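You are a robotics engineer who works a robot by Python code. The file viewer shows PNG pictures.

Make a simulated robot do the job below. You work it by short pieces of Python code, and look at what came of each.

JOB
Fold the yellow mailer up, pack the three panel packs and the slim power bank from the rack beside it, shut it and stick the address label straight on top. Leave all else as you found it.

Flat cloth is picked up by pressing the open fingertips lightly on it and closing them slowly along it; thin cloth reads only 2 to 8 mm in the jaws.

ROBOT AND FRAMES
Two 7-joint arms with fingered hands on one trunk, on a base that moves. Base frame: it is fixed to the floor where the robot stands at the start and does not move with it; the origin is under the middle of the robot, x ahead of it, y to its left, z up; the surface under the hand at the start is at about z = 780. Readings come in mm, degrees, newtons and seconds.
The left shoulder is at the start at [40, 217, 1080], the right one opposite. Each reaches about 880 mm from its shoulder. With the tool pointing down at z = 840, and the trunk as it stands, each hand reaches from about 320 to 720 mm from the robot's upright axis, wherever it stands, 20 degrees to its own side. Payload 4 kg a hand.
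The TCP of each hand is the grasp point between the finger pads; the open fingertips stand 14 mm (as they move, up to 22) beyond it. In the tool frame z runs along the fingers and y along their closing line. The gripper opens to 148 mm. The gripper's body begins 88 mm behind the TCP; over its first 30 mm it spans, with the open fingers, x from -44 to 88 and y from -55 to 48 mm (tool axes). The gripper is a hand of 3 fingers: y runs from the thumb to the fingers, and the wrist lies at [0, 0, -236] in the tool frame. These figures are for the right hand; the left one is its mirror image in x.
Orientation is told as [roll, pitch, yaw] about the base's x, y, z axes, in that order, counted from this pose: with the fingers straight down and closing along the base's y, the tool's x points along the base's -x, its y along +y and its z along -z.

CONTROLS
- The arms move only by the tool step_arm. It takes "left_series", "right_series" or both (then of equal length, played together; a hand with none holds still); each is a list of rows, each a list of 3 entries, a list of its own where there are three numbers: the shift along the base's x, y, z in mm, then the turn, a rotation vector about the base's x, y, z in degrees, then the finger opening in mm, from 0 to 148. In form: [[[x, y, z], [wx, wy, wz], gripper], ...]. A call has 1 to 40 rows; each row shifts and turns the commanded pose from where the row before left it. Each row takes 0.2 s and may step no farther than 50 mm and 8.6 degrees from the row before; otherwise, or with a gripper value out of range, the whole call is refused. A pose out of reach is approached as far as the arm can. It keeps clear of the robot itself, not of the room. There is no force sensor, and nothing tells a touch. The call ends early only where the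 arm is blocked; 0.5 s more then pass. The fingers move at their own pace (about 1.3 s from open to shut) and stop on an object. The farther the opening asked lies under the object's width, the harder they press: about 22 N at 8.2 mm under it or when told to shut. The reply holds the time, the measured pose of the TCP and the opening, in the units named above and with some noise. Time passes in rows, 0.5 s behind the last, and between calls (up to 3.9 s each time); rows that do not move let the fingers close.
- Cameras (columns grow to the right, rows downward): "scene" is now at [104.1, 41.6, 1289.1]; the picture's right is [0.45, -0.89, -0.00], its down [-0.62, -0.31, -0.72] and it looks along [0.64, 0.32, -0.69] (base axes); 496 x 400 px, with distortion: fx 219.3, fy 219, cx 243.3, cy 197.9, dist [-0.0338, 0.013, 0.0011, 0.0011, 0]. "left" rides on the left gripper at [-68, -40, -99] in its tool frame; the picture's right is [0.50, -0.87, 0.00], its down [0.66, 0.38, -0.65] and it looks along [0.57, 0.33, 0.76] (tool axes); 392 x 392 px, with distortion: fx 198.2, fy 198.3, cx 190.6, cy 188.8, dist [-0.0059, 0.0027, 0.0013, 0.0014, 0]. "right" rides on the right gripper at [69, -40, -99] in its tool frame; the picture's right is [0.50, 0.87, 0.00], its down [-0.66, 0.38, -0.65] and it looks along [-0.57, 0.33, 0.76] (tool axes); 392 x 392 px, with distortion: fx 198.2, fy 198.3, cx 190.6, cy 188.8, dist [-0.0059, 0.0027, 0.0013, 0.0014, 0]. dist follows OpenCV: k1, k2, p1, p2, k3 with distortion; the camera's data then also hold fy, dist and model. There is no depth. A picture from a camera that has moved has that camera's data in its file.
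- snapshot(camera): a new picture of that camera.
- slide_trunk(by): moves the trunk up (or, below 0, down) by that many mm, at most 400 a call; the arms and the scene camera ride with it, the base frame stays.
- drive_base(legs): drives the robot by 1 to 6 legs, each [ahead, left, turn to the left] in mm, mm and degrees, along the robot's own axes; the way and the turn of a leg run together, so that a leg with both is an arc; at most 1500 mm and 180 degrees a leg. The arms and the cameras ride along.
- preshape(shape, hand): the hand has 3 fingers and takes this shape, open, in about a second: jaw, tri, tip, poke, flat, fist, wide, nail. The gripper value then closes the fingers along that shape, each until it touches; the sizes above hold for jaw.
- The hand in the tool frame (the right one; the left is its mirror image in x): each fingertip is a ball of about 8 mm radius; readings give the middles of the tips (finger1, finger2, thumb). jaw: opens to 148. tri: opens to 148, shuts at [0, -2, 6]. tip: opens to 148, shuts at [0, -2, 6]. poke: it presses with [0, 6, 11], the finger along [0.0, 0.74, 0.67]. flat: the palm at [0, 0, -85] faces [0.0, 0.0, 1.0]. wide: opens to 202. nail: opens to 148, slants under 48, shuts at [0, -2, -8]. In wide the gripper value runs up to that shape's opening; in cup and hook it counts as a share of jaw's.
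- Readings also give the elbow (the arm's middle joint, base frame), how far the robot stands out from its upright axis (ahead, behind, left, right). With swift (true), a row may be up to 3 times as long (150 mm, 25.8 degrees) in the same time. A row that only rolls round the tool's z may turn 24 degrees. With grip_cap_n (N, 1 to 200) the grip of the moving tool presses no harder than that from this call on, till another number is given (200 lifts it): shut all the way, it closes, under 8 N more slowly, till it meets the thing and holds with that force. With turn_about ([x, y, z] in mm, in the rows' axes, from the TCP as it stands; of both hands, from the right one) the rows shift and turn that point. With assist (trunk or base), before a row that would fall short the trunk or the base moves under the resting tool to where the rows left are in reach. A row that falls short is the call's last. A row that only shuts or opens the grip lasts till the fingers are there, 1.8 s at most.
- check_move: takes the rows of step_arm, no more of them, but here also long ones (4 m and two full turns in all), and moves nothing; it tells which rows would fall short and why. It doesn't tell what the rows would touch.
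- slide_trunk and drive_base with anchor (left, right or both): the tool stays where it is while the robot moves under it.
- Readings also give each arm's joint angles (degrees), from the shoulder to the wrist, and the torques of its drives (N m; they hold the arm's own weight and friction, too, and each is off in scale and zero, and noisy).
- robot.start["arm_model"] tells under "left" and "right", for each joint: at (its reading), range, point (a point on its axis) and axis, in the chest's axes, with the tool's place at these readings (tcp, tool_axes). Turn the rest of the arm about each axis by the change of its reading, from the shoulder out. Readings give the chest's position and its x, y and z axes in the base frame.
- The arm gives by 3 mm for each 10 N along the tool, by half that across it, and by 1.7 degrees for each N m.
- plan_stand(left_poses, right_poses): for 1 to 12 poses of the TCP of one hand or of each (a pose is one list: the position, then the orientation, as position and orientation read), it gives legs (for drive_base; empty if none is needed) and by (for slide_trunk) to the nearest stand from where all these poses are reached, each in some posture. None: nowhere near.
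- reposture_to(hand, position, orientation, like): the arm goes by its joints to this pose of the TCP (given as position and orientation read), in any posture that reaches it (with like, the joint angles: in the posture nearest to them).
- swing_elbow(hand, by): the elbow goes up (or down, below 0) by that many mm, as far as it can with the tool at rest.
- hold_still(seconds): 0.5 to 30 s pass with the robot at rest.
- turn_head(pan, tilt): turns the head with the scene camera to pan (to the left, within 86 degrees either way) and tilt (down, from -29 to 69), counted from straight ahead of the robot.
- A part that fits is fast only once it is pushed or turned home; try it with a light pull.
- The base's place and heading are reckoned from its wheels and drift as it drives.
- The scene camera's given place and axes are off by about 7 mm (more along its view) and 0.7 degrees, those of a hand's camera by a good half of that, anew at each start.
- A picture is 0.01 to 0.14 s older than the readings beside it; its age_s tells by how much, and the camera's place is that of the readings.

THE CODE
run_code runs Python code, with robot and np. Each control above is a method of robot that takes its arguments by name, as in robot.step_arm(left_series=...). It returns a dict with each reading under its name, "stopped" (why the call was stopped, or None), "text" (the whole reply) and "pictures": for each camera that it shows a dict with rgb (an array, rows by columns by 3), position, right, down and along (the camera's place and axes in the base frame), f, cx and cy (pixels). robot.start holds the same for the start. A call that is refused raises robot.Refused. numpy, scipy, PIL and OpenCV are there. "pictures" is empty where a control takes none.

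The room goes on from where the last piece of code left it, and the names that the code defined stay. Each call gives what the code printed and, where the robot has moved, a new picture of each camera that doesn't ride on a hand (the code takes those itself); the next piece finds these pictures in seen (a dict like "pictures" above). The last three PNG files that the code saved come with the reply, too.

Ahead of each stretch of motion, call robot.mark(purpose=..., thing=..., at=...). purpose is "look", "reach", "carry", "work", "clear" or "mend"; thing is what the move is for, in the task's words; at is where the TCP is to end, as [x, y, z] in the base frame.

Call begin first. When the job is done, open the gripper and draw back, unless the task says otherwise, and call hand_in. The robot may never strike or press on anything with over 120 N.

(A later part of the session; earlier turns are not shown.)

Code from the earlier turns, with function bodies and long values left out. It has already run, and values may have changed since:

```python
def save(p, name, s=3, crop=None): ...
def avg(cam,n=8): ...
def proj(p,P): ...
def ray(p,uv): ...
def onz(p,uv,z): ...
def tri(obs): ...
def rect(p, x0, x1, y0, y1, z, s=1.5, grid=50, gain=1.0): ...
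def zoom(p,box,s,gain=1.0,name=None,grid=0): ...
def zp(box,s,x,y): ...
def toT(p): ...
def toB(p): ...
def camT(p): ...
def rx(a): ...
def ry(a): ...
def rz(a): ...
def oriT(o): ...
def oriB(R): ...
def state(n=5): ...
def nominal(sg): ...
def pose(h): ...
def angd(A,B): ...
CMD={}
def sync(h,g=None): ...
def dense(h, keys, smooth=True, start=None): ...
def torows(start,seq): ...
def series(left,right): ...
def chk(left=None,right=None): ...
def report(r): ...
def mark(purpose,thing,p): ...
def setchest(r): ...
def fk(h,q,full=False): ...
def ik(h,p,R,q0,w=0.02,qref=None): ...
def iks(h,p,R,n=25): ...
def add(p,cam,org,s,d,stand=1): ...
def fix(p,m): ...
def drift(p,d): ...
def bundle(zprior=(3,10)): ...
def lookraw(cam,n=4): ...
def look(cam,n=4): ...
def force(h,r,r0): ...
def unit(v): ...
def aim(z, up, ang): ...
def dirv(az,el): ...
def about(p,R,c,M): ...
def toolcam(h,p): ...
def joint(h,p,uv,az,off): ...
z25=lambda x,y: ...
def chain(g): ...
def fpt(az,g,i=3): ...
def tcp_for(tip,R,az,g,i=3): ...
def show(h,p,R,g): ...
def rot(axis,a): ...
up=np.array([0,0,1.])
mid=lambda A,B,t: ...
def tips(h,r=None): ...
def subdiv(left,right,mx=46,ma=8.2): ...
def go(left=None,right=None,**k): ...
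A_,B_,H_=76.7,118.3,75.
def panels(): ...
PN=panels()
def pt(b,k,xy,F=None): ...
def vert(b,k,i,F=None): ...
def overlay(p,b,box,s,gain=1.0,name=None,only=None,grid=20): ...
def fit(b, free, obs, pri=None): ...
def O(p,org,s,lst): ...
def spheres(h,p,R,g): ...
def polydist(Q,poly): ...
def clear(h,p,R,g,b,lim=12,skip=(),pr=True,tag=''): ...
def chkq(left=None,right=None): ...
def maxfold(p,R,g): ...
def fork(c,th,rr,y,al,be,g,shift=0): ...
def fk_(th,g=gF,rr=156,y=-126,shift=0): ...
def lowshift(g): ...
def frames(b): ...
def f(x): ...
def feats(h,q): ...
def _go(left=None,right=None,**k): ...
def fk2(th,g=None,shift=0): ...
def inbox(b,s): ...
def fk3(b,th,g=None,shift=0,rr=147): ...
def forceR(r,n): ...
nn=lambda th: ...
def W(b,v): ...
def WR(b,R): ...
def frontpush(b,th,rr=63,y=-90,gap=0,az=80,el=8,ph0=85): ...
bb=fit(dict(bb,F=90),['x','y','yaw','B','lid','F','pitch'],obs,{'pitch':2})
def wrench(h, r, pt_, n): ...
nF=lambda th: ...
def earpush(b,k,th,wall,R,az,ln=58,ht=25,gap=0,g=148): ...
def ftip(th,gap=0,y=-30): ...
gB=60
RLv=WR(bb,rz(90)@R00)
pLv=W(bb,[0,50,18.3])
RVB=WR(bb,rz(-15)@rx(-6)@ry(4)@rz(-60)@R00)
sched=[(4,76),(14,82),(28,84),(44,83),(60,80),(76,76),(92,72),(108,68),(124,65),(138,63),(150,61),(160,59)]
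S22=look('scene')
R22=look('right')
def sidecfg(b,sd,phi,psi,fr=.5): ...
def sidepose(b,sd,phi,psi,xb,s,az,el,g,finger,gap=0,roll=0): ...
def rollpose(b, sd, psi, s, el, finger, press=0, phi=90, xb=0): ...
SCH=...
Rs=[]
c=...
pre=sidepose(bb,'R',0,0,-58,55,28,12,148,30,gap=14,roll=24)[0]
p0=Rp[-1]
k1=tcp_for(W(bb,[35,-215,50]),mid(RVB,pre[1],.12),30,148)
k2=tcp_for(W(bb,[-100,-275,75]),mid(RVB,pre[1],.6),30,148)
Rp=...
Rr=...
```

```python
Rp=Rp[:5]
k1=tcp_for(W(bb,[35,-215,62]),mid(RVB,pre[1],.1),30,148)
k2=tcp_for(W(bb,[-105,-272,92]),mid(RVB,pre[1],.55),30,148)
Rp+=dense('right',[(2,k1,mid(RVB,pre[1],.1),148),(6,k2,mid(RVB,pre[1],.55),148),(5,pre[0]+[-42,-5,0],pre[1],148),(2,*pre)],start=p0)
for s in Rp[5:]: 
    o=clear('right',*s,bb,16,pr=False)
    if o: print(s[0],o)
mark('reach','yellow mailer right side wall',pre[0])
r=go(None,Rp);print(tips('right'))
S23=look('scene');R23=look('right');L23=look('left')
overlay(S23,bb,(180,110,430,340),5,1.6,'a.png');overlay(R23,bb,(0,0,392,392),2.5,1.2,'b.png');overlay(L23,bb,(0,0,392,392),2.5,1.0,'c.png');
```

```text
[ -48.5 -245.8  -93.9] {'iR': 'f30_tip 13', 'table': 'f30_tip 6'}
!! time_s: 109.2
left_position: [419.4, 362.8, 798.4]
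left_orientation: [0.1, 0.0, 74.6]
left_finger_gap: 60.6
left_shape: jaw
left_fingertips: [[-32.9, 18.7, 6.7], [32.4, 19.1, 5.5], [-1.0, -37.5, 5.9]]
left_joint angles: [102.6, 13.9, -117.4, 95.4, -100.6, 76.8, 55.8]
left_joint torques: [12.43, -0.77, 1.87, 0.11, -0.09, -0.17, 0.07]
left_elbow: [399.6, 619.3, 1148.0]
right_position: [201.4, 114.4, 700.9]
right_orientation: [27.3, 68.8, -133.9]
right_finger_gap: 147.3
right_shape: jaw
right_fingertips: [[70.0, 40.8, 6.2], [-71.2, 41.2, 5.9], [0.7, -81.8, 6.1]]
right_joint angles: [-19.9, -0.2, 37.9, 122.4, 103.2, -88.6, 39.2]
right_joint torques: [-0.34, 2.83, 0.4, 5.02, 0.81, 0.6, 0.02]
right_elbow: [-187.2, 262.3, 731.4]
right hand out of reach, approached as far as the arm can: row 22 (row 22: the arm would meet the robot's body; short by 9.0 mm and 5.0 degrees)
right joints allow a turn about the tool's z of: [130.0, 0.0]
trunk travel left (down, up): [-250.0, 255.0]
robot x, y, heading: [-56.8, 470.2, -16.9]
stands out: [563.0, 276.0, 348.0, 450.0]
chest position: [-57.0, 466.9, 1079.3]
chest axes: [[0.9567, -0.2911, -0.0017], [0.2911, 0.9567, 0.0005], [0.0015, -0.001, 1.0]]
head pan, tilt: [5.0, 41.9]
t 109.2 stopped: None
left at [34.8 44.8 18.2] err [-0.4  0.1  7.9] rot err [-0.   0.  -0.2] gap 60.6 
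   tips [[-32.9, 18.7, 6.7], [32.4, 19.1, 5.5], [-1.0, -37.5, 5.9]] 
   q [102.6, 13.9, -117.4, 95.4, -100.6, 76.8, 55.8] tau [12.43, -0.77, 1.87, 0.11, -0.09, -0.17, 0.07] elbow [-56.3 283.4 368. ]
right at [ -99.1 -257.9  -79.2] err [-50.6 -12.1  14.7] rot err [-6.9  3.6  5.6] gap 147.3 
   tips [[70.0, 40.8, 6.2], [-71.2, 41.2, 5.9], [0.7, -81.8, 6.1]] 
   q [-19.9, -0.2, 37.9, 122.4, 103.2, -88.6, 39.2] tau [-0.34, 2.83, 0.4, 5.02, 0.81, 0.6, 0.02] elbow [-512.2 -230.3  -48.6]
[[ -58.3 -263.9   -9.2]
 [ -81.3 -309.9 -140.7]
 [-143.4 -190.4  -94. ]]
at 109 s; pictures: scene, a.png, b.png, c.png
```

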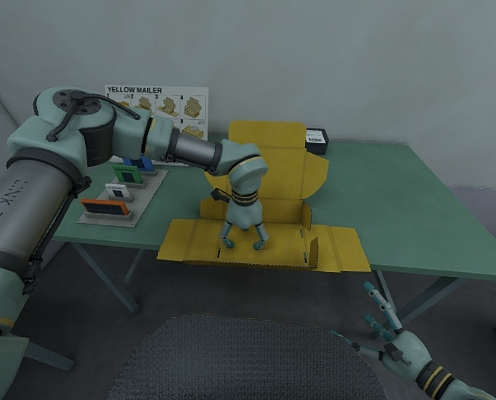

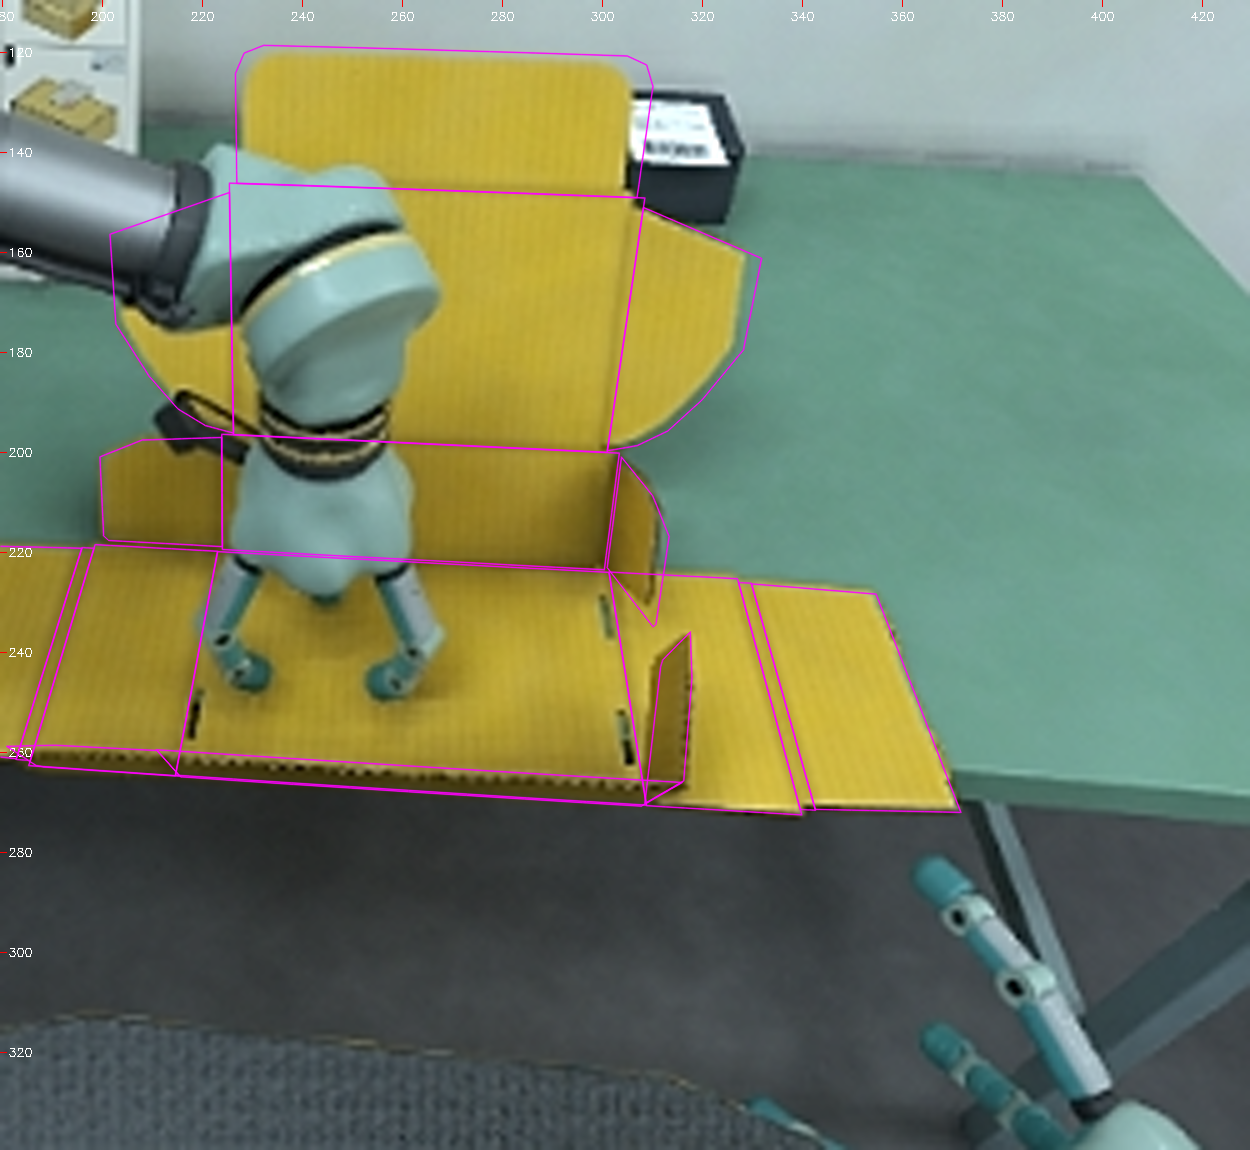

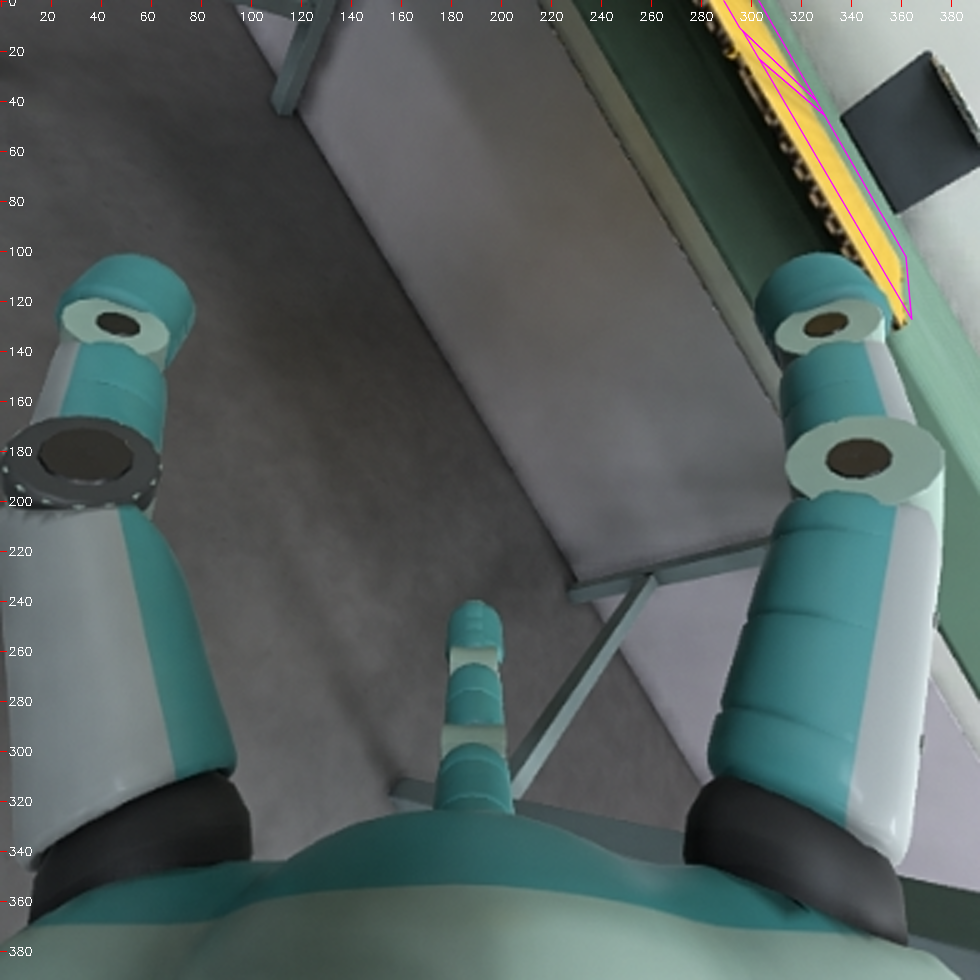

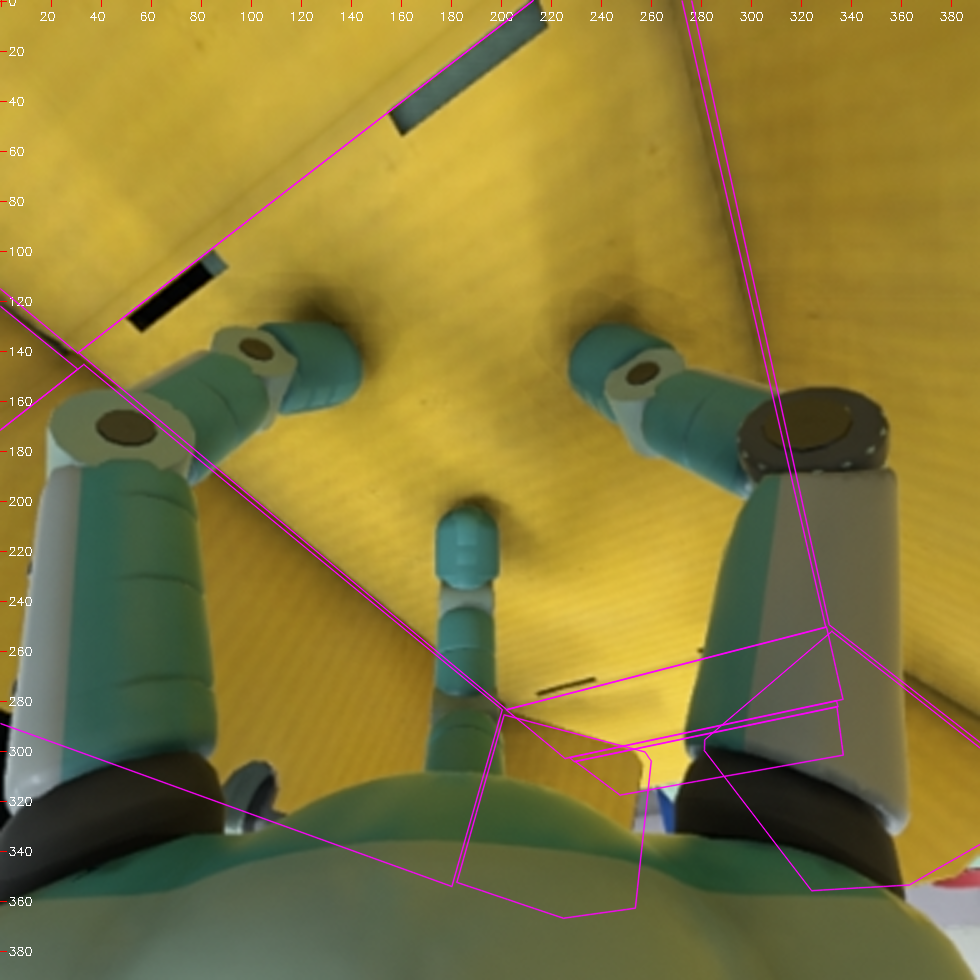

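```python
sync('right')
obs=O(L23,(0,0),2.5,[('eBR',2,(641,757))])+O(S23,(180,110),5,[('wR',5,(746,253)),('lid',3,(633,190)),('eBR',2,(650,605)),('eBR',3,(658,512)),('eFR',2,(662,664)),('eFR',3,(692,632)),('F',2,(30,757)),('eFR',5,(686,788))])
bb=fit(bb,['B','lid','eBR','eFR','F'],obs,{'lid':2})
def side_seq(b,sd,finger,SCH): return [sidepose(b,sd,phi,psi,xb,s,az,el,g,finger,roll=ro)[0] for phi,psi,xb,s,az,el,g,ro in SCH]
for daz,dro,dl in ((0,0,0),(12,8,0),(20,14,4),(0,0,8)):
    S_=[(phi,psi,xb,s,az+daz*max(0,1-phi/60),el+dl*max(0,1-phi/40),g,ro+dro*max(0,1-phi/60)) for phi,psi,xb,s,az,el,g,ro in SCH]
    Rs=side_seq(bb,'R',30,S_);phi,psi,xb,s,az,el,g,ro=S_[0]
    pre=sidepose(bb,'R',0,0,xb,s,az,el,g,30,gap=10,roll=ro)[0]
    Rp=dense('right',[(2,pre[0]+[-28,-4,0],mid(CMD['right'][1],pre[1],.6),148),(2,*pre)])
    print(daz,dro,dl,chkq(None,Rp+Rs+Rr)[:250]);print([clear('right',*s,bb,12,skip=PN.keys(),pr=False).get('table') for s in Rp+Rs[:8]])
```

```text
{'B': 63.5, 'lid': 4.7, 'eBR': 85.1, 'eFR': 80.3, 'F': 65.6} rms 8.76
0 0 0 every row is in reach
[None, None, None, 'f30_tip 6', 'f30_tip 6', 'f30_tip 8', None, None, None, None, None, None]
12 8 0 every row is in reach
[None, None, None, 'f30_tip 6', 'f30_tip 6', 'f30_tip 8', None, None, None, None, None, None]
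20 14 4 every row is in reach
[None, None, None, 'f30_tip 6', 'f30_tip 6', 'f30_tip 8', None, None, None, None, None, None]
0 0 8 every row is in reach
[None, None, None, 'f30_tip 6', 'f30_tip 6', 'f30_tip 8', None, None, None, None, None, None]
at 109 s; pictures: scene
```

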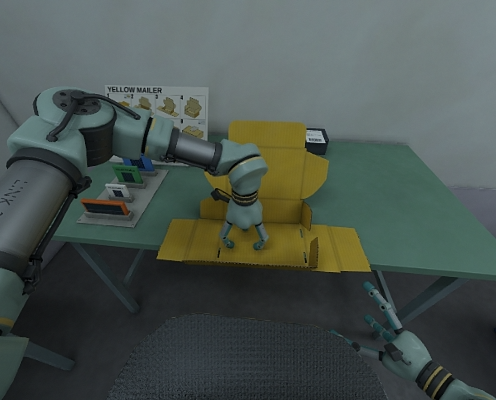

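```python
daz,dro=15,10
SCHR=[(phi,psi,xb,s,az+daz*max(0,1-phi/60),el,g,ro+dro*max(0,1-phi/60)) for phi,psi,xb,s,az,el,g,ro in SCH]
Rs=side_seq(bb,'R',30,SCHR);phi,psi,xb,s,az,el,g,ro=SCHR[0]
pre=sidepose(bb,'R',0,0,xb,s,az,el,g,30,gap=9,roll=ro)[0]
r=go(None,dense('right',[(3,pre[0]+[-14,-2,-3],pre[1],148)]));print(tips('right'))
R24=look('right',2);overlay(R24,bb,(0,0,392,392),2.5,1.2,'b.png');
```

```text
t 110.6 stopped: None
left at [34.8 44.7 18.3] err [-0.3 -0.   8. ] rot err [ 0.   0.  -0.2] gap 60.3 
   tips [[-32.9, 18.7, 6.7], [32.4, 19.1, 5.5], [-1.0, -37.5, 5.9]] 
   q [102.7, 13.9, -117.4, 95.4, -100.6, 76.8, 55.9] tau [12.29, -1.45, 1.87, -0.2, -0.11, -0.13, 0.09] elbow [-56.3 283.4 368. ]
right at [ -74.3 -248.4  -85.3] err [-0.4 -0.8 -0.2] rot err [-0.   0.1 -0.2] gap 147.3 
   tips [[70.0, 40.8, 6.2], [-71.2, 41.2, 5.9], [0.7, -81.8, 6.1]] 
   q [-15.7, 7.3, 32.3, 109.8, 115.3, -89.1, 43.9] tau [1.17, 5.23, 0.88, 5.11, 1.03, 0.35, -0.03] elbow [-479.9 -273.9  -52.7]
[[ -27.9 -266.8  -21.1]
 [ -55.9 -280.8 -158.8]
 [-126.3 -185.2  -80.2]]
at 111 s; pictures: scene, b.png
```

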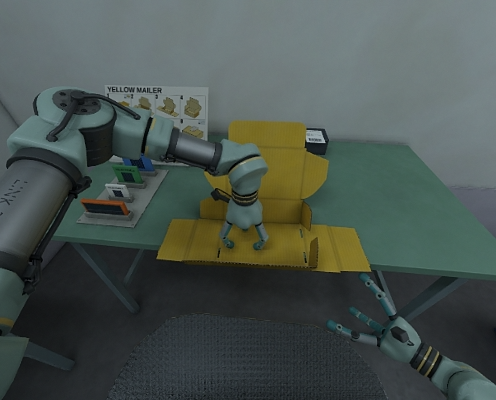

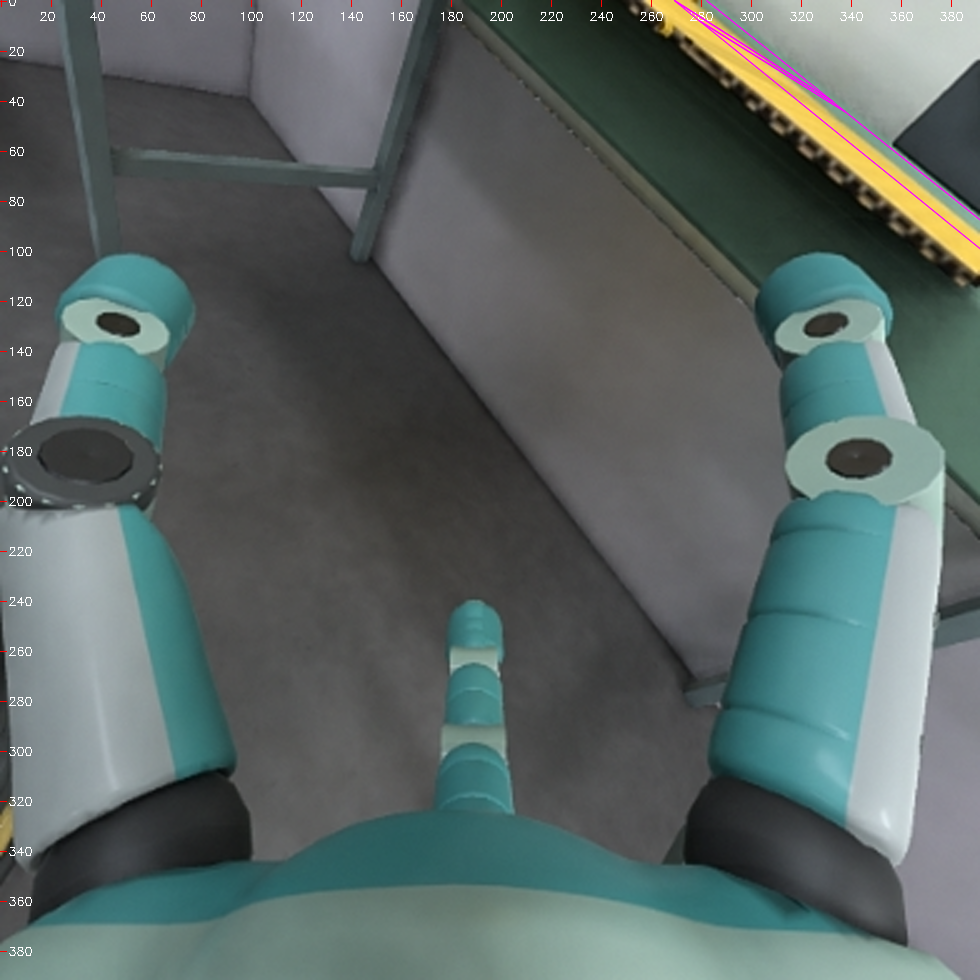

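```python
bb['roll']=0.
Rs=side_seq(bb,'R',30,SCHR)
mark('work','yellow mailer right side wall',Rs[11][0])
r=go(None,[(pre[0]+[-2,0,0],pre[1],148)]+Rs[:12]);print(tips('right'))
S25=look('scene');R25=look('right');L25=look('left')
c=dict(sidecfg(bb,'R',88,0),eFR=89,eBR=89)
overlay(S25,c,(180,110,430,340),5,1.6,'a.png');overlay(R25,c,(0,0,392,392),2.5,1.2,'b.png');overlay(L25,c,(0,0,392,392),2.5,1.0,'c.png');
```

```text
t 115.2 stopped: None
left at [36.8 45.1 17.9] err [1.7 0.4 7.6] rot err [ 0.  -0.  -0.2] gap 61.2 
   tips [[-32.9, 18.7, 6.7], [32.4, 19.1, 5.5], [-1.0, -37.5, 5.9]] 
   q [102.9, 14.0, -117.3, 95.8, -100.7, 76.8, 56.2] tau [12.49, -0.53, 2.28, 0.01, -0.31, -0.26, 0.16] elbow [-56.3 283.4 368. ]
right at [  39.7 -219.9  120.8] err [ 1.2  0.8 -0.2] rot err [-0.2 -0.1 -0.1] gap 147.4 
   tips [[70.0, 40.8, 6.2], [-71.2, 41.2, 5.9], [0.7, -81.8, 6.1]] 
   q [65.6, 44.5, -43.0, 102.4, 141.3, -135.9, 74.0] tau [14.91, 3.02, 5.03, 0.85, 0.48, 0.29, -0.06] elbow [-149.7 -452.2  207.9]
[[  40.5 -141.2  141.1]
 [ 110.9 -257.2  102.1]
 [ -31.6 -255.7  101.9]]
at 115 s; pictures: scene, a.png, b.png, c.png
```

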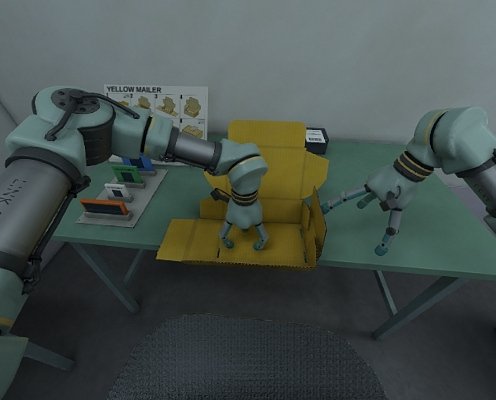

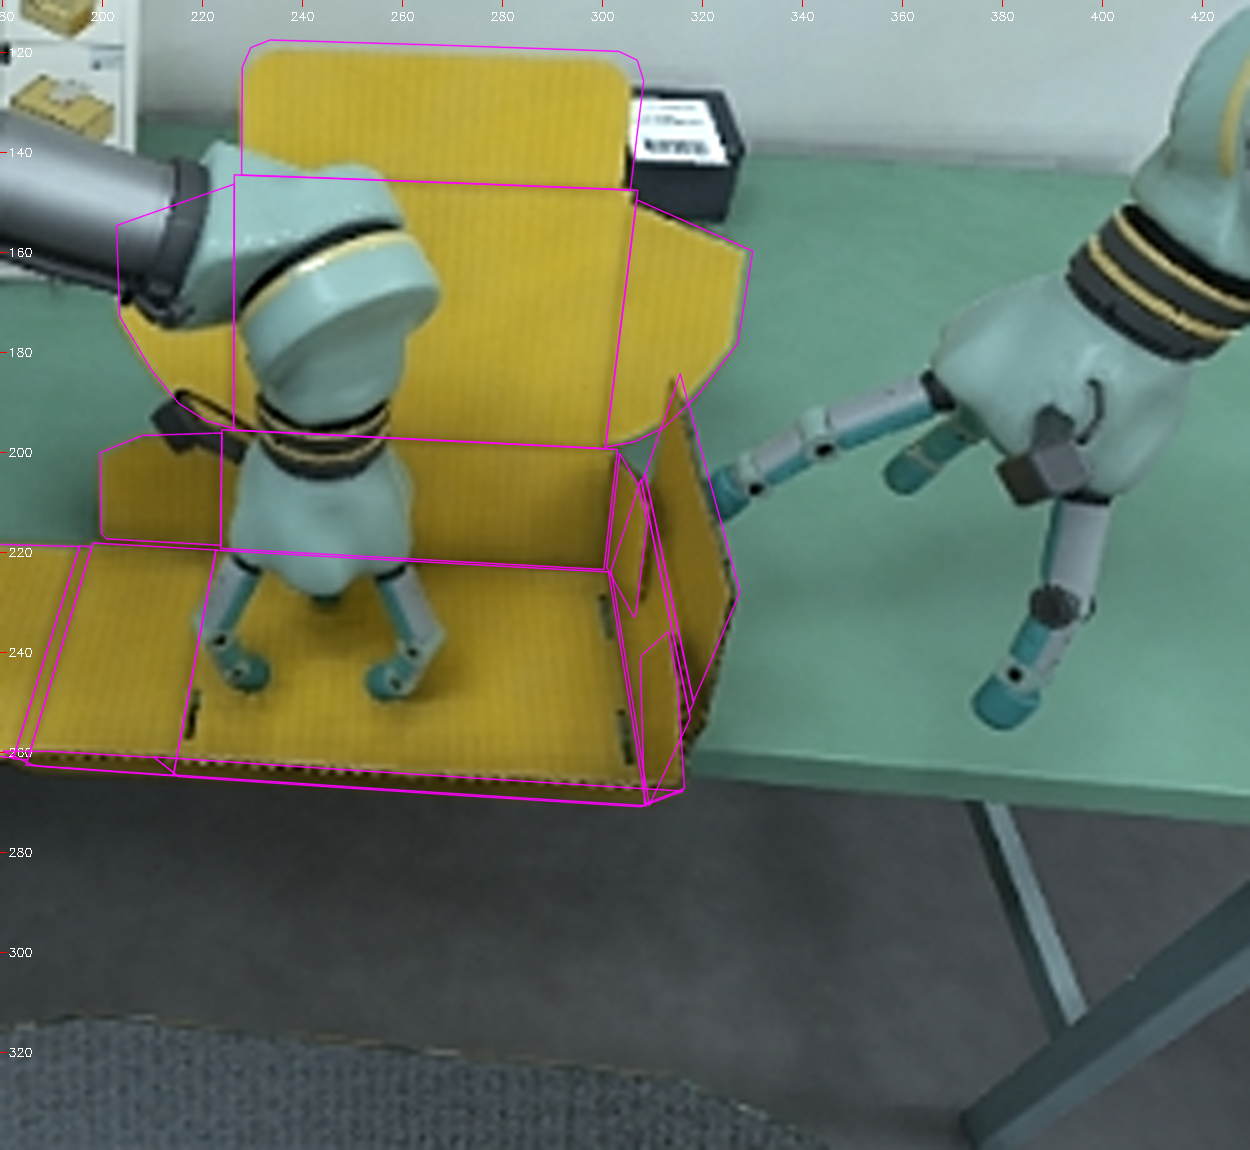

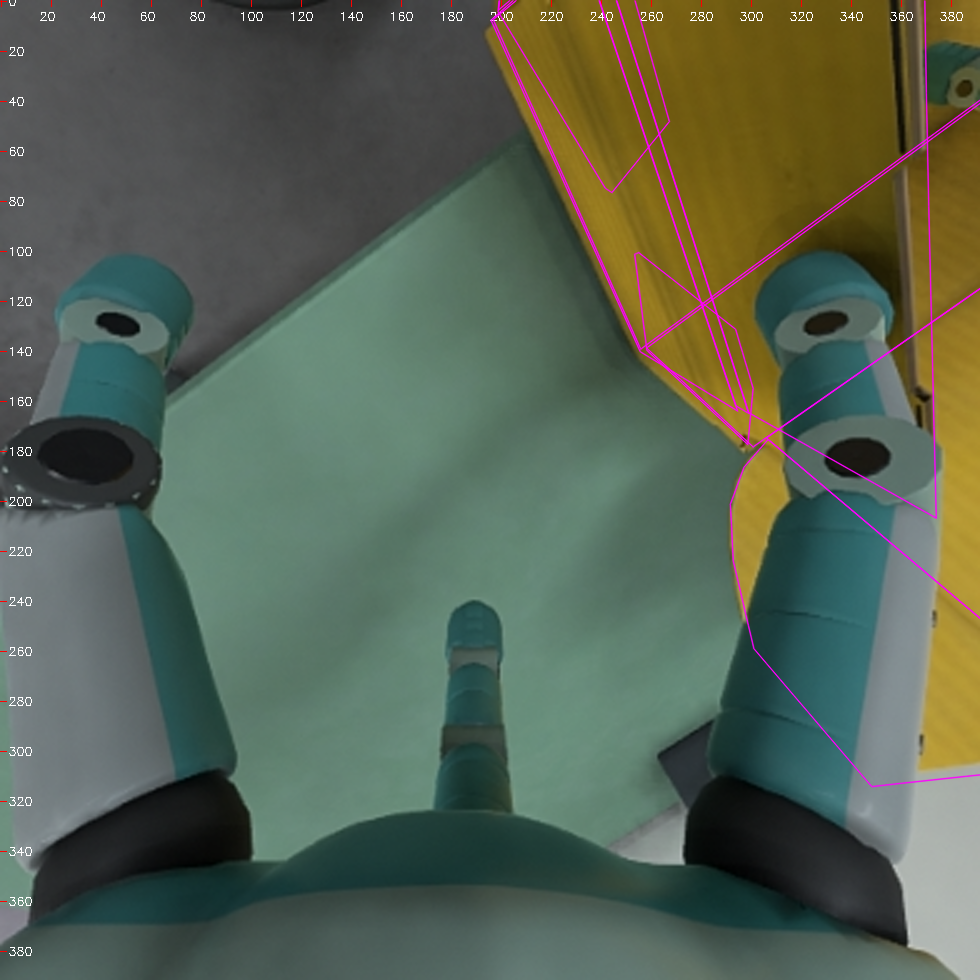

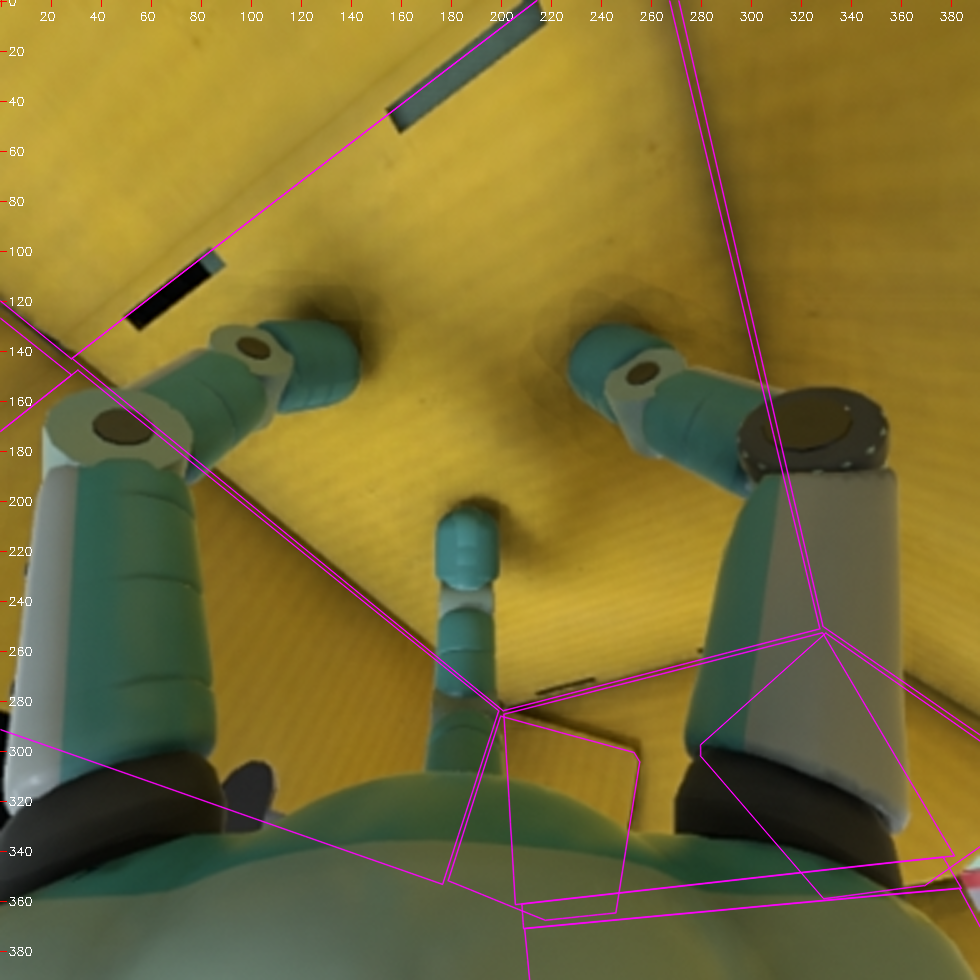

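```python
S2_=[(92,10,0,53,90,71,148,0),(95,22,0,53,90,71,148,0),(97,36,0,53,90,71,142,0),(97,48,0,53,90,71,134,0)]
Rs2=side_seq(bb,'R',30,S2_)
r=go(None,Rs2);print(tips('right'))
S26=look('scene');R26=look('right');L26=look('left')
c=dict(sidecfg(bb,'R',97,48),eFR=105,eBR=105)
overlay(S26,c,(240,170,400,290),7,1.6,'a.png');overlay(R26,c,(0,0,392,392),2.5,1.2,'b.png');overlay(L26,c,(100,200,392,392),4,1.0,'c.png');
```

```text
t 116.7 stopped: None
left at [36.7 45.3 18. ] err [1.5 0.6 7.7] rot err [ 0.1  0.  -0.2] gap 61.1 
   tips [[-32.9, 18.7, 6.7], [32.4, 19.1, 5.5], [-1.0, -37.5, 5.9]] 
   q [102.8, 14.1, -117.3, 95.8, -100.7, 76.7, 56.3] tau [13.1, -1.18, 1.87, -0.26, -0.2, -0.16, 0.09] elbow [-55.5 286.  367.4]
right at [  41.6 -148.3  107.8] err [ 0.5 -1.1 -0.2] rot err [ 0.1  0.  -0. ] gap 123.5 
   tips [[63.3, 37.0, 7.1], [-61.1, 33.7, 7.7], [0.6, -71.9, 6.7]] 
   q [66.1, 35.8, -46.3, 103.2, 136.1, -133.8, 78.1] tau [14.63, 0.4, 4.9, 2.3, 0.44, 0.47, -0.04] elbow [-118.4 -407.5  195.6]
[[  39.8  -76.7  125.1]
 [ 102.2 -178.    88.7]
 [ -20.  -181.5   89.9]]
at 117 s; pictures: scene, a.png, b.png, c.png
```

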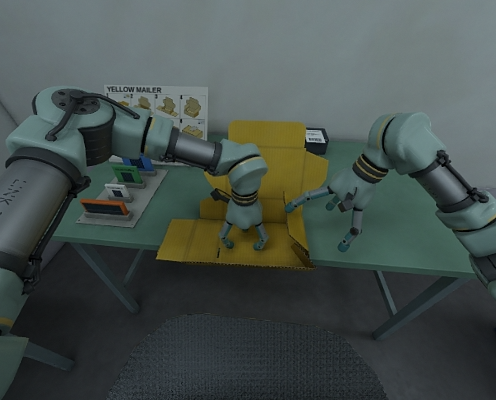

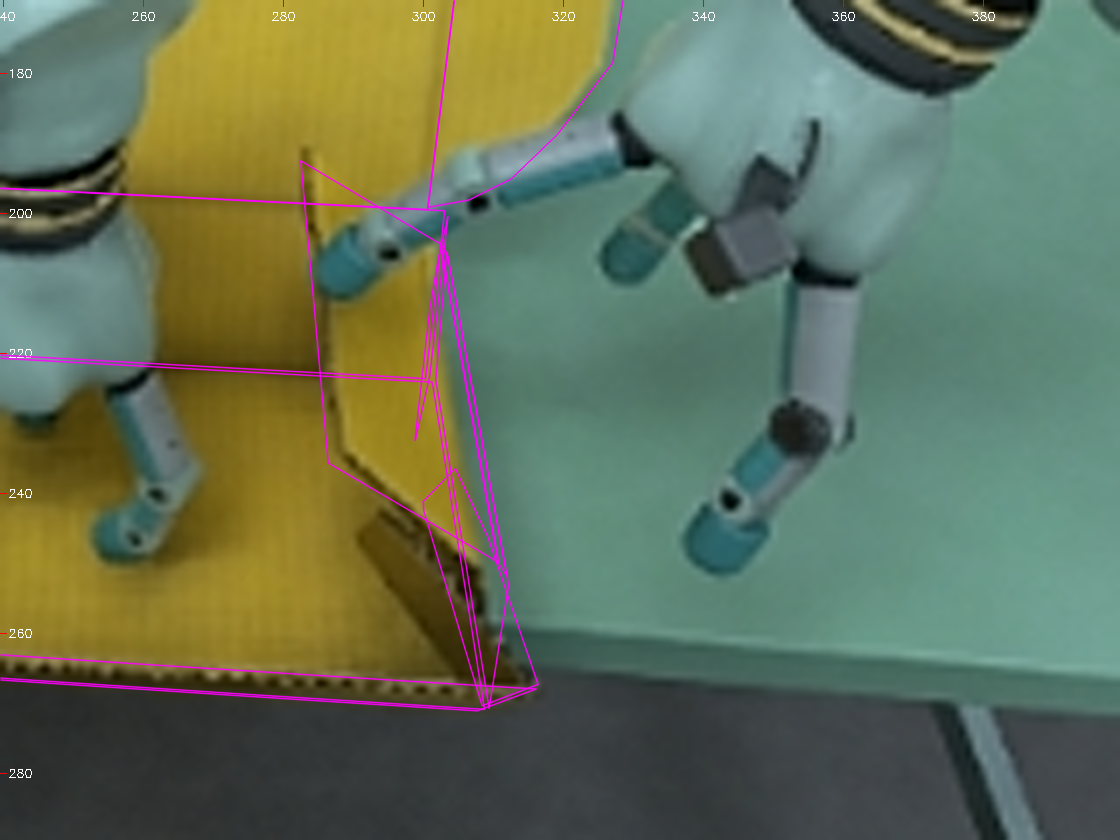

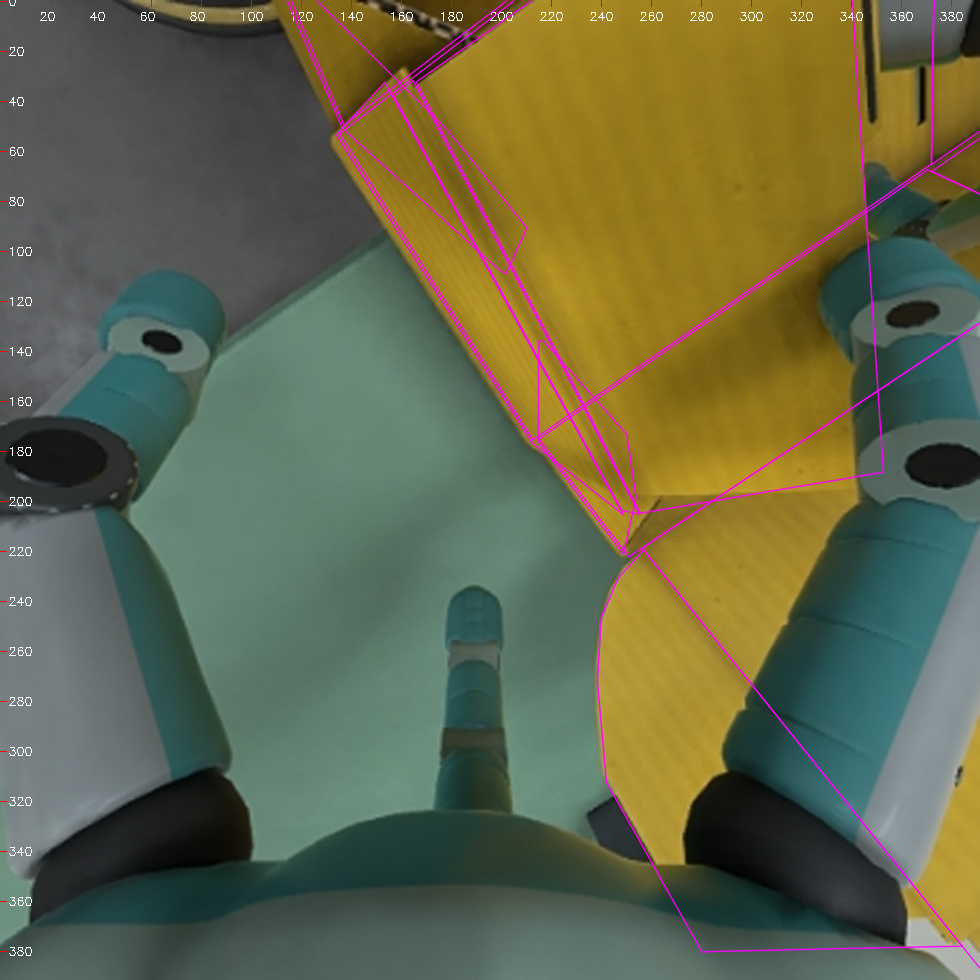

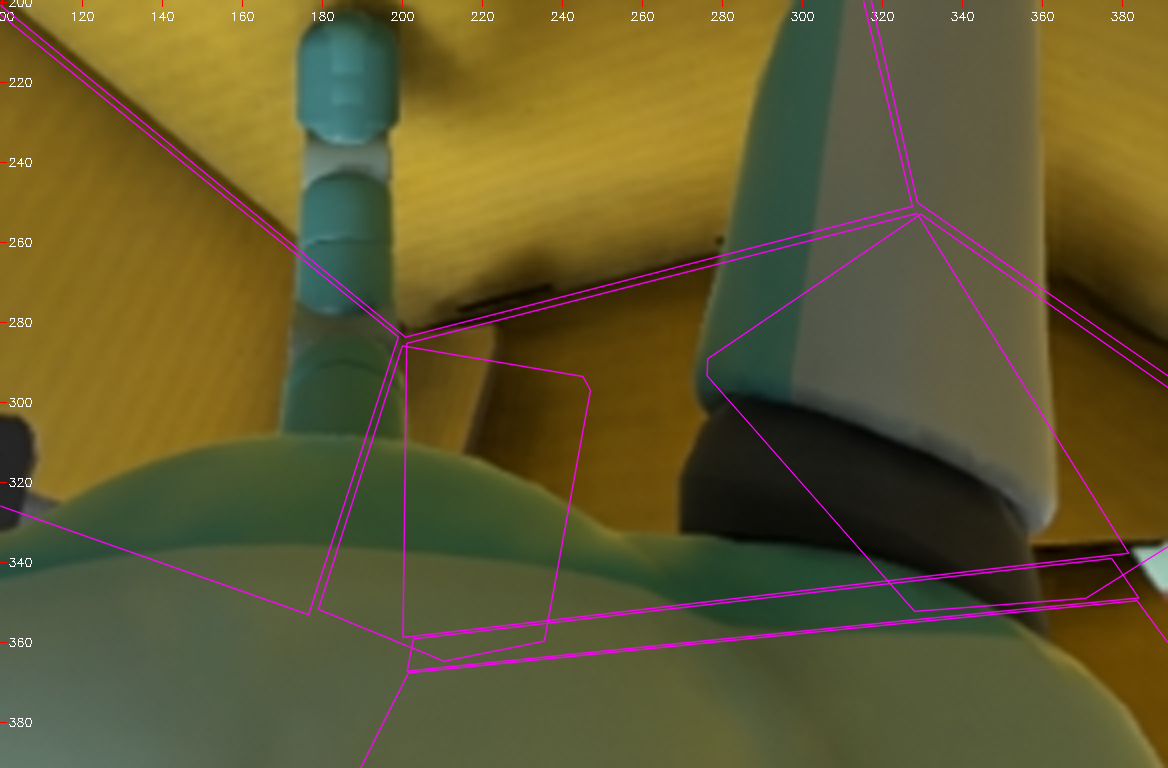

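```python
obs=O(S26,(240,170),7,[('iR',(70.5,-274.3,-1),(305,150)),('iR',(-70.5,-274.3,-1),(340,452)),('eFR',2,(358,535)),('eFR',3,(382,512)),('eFR',5,(535,688)),('oR',(-77,-194.5,-1.2),(478,570))])
obs+=O(R26,(0,0),2.5,[('oR',(-77,-194.5,-1.2),(405,68)),('oR',(-77,-118.3,-2.5),(331,140)),('iR',(73.5,-202,-2.5),(640,497))])
obs+=O(L26,(100,200),4,[('eFR',2,(497,330))])
c=fit(dict(sidecfg(bb,'R',102,38),eFR=125),['oR','sR','iR','eFR','F','y'],obs,{'sR':10,'iR':10,'y':2})
F_=frames(c);print((tips('right')[0]-F_['iR'][1])@F_['iR'][0])
for i in (3,4): 
    v=vert(c,'eFR',i);print(v,(v-F_['iR'][1])@F_['iR'][0])
overlay(S26,c,(240,170,400,290),7,1.6,'a.png',only=['oR','sR','iR','eFR']);overlay(R26,c,(100,0,392,250),3.5,1.3,'b.png',only=['oR','sR','iR','eFR']);
```

```text
{'oR': 102.5, 'sR': 18.9, 'iR': 15.0, 'eFR': 129.8, 'F': 65.9, 'y': -5.8} rms 1.62
[   0.9 -249.5   -9.4]
[ -8.8 -76.7  79.2] [ -47.7 -218.9   24.8]
[-31.4 -94.1  82. ] [ -70.8 -208.8   11.3]
at 117 s; pictures: a.png, b.png
```

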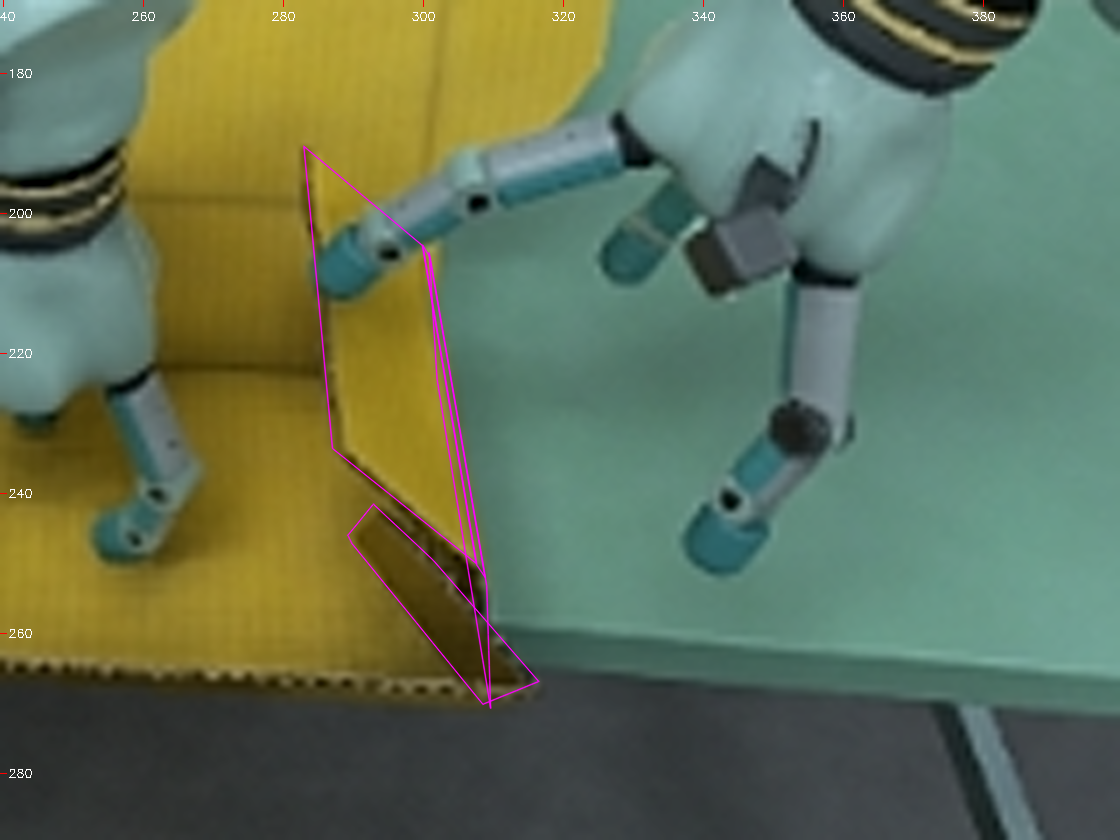

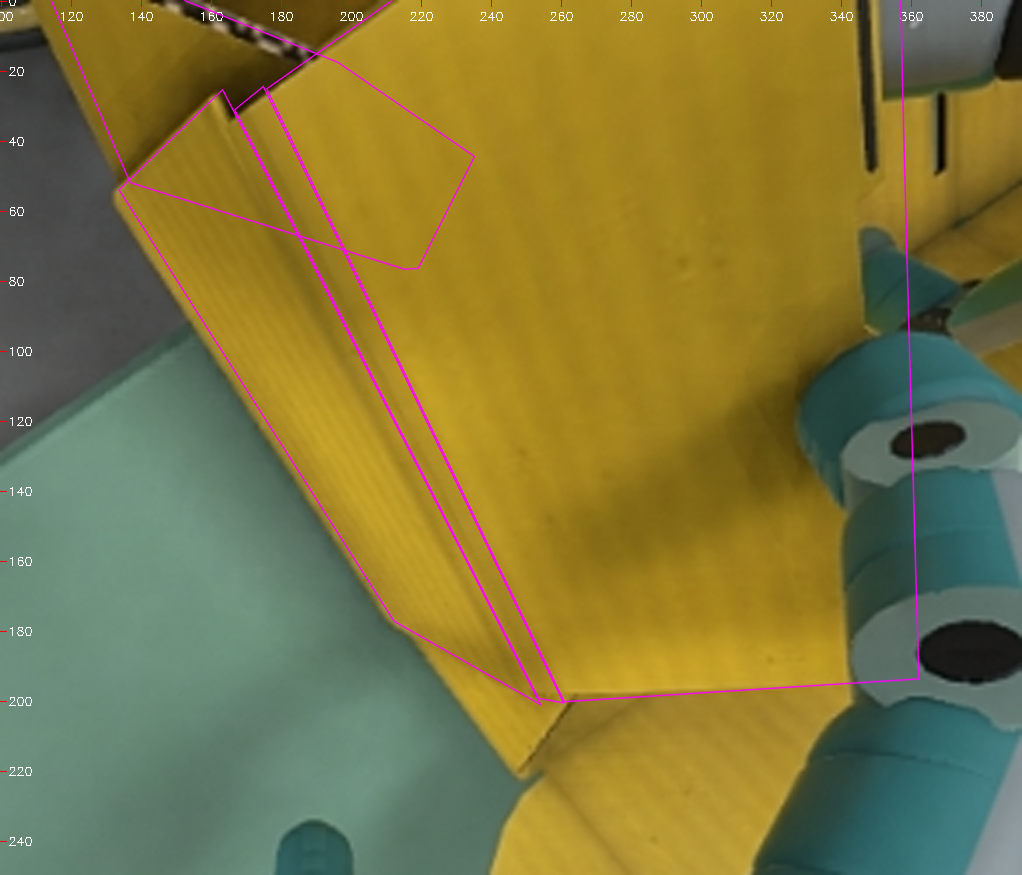

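```python
S3_=[(96,62,0,56,90,70,122,0),(94,78,0,56,90,69,110,0),(92,92,0,55,90,68,100,0),(91,104,0,55,90,69,96,0)]
Rs3=side_seq(bb,'R',30,S3_)
r=go(None,Rs3);print(tips('right'))
S27=look('scene');R27=look('right');L27=look('left')
c=dict(sidecfg(bb,'R',93,102),eFR=100,eBR=100,F=78,B=78)
overlay(S27,c,(240,150,400,290),7,1.6,'a.png');overlay(R27,c,(0,0,392,392),2.5,1.2,'b.png');zoom(L27,(100,200,392,392),4,1.3,'c.png');
```

```text
t 118.4 stopped: None
left at [35.  45.  18.2] err [-0.1  0.4  7.9] rot err [-0.  -0.  -0.2] gap 60.5 
   tips [[-32.9, 18.7, 6.7], [32.4, 19.1, 5.5], [-1.0, -37.5, 5.9]] 
   q [102.9, 14.0, -117.3, 95.8, -100.6, 76.8, 56.2] tau [11.81, -0.2, 2.1, -0.37, -0.17, -0.13, 0.1] elbow [-58.  283.9 366. ]
right at [  40.4 -116.6   69.9] err [ 0.4 -2.4  1.7] rot err [ 0.  -0.2 -0. ] gap 71.7 
   tips [[35.3, 20.8, 5.6], [-36.2, 18.7, 4.3], [0.1, -45.6, 5.7]] 
   q [59.4, 31.2, -43.7, 103.7, 128.4, -131.7, 76.8] tau [12.87, 0.8, 2.74, 1.79, 0.48, 0.4, 0.01] elbow [-117.1 -386.5  154.7]
[[  39.5  -76.3   79.3]
 [  75.3 -134.5   58.1]
 [   1.5 -137.    56.3]]
at 119 s; pictures: scene, a.png, b.png, c.png
```

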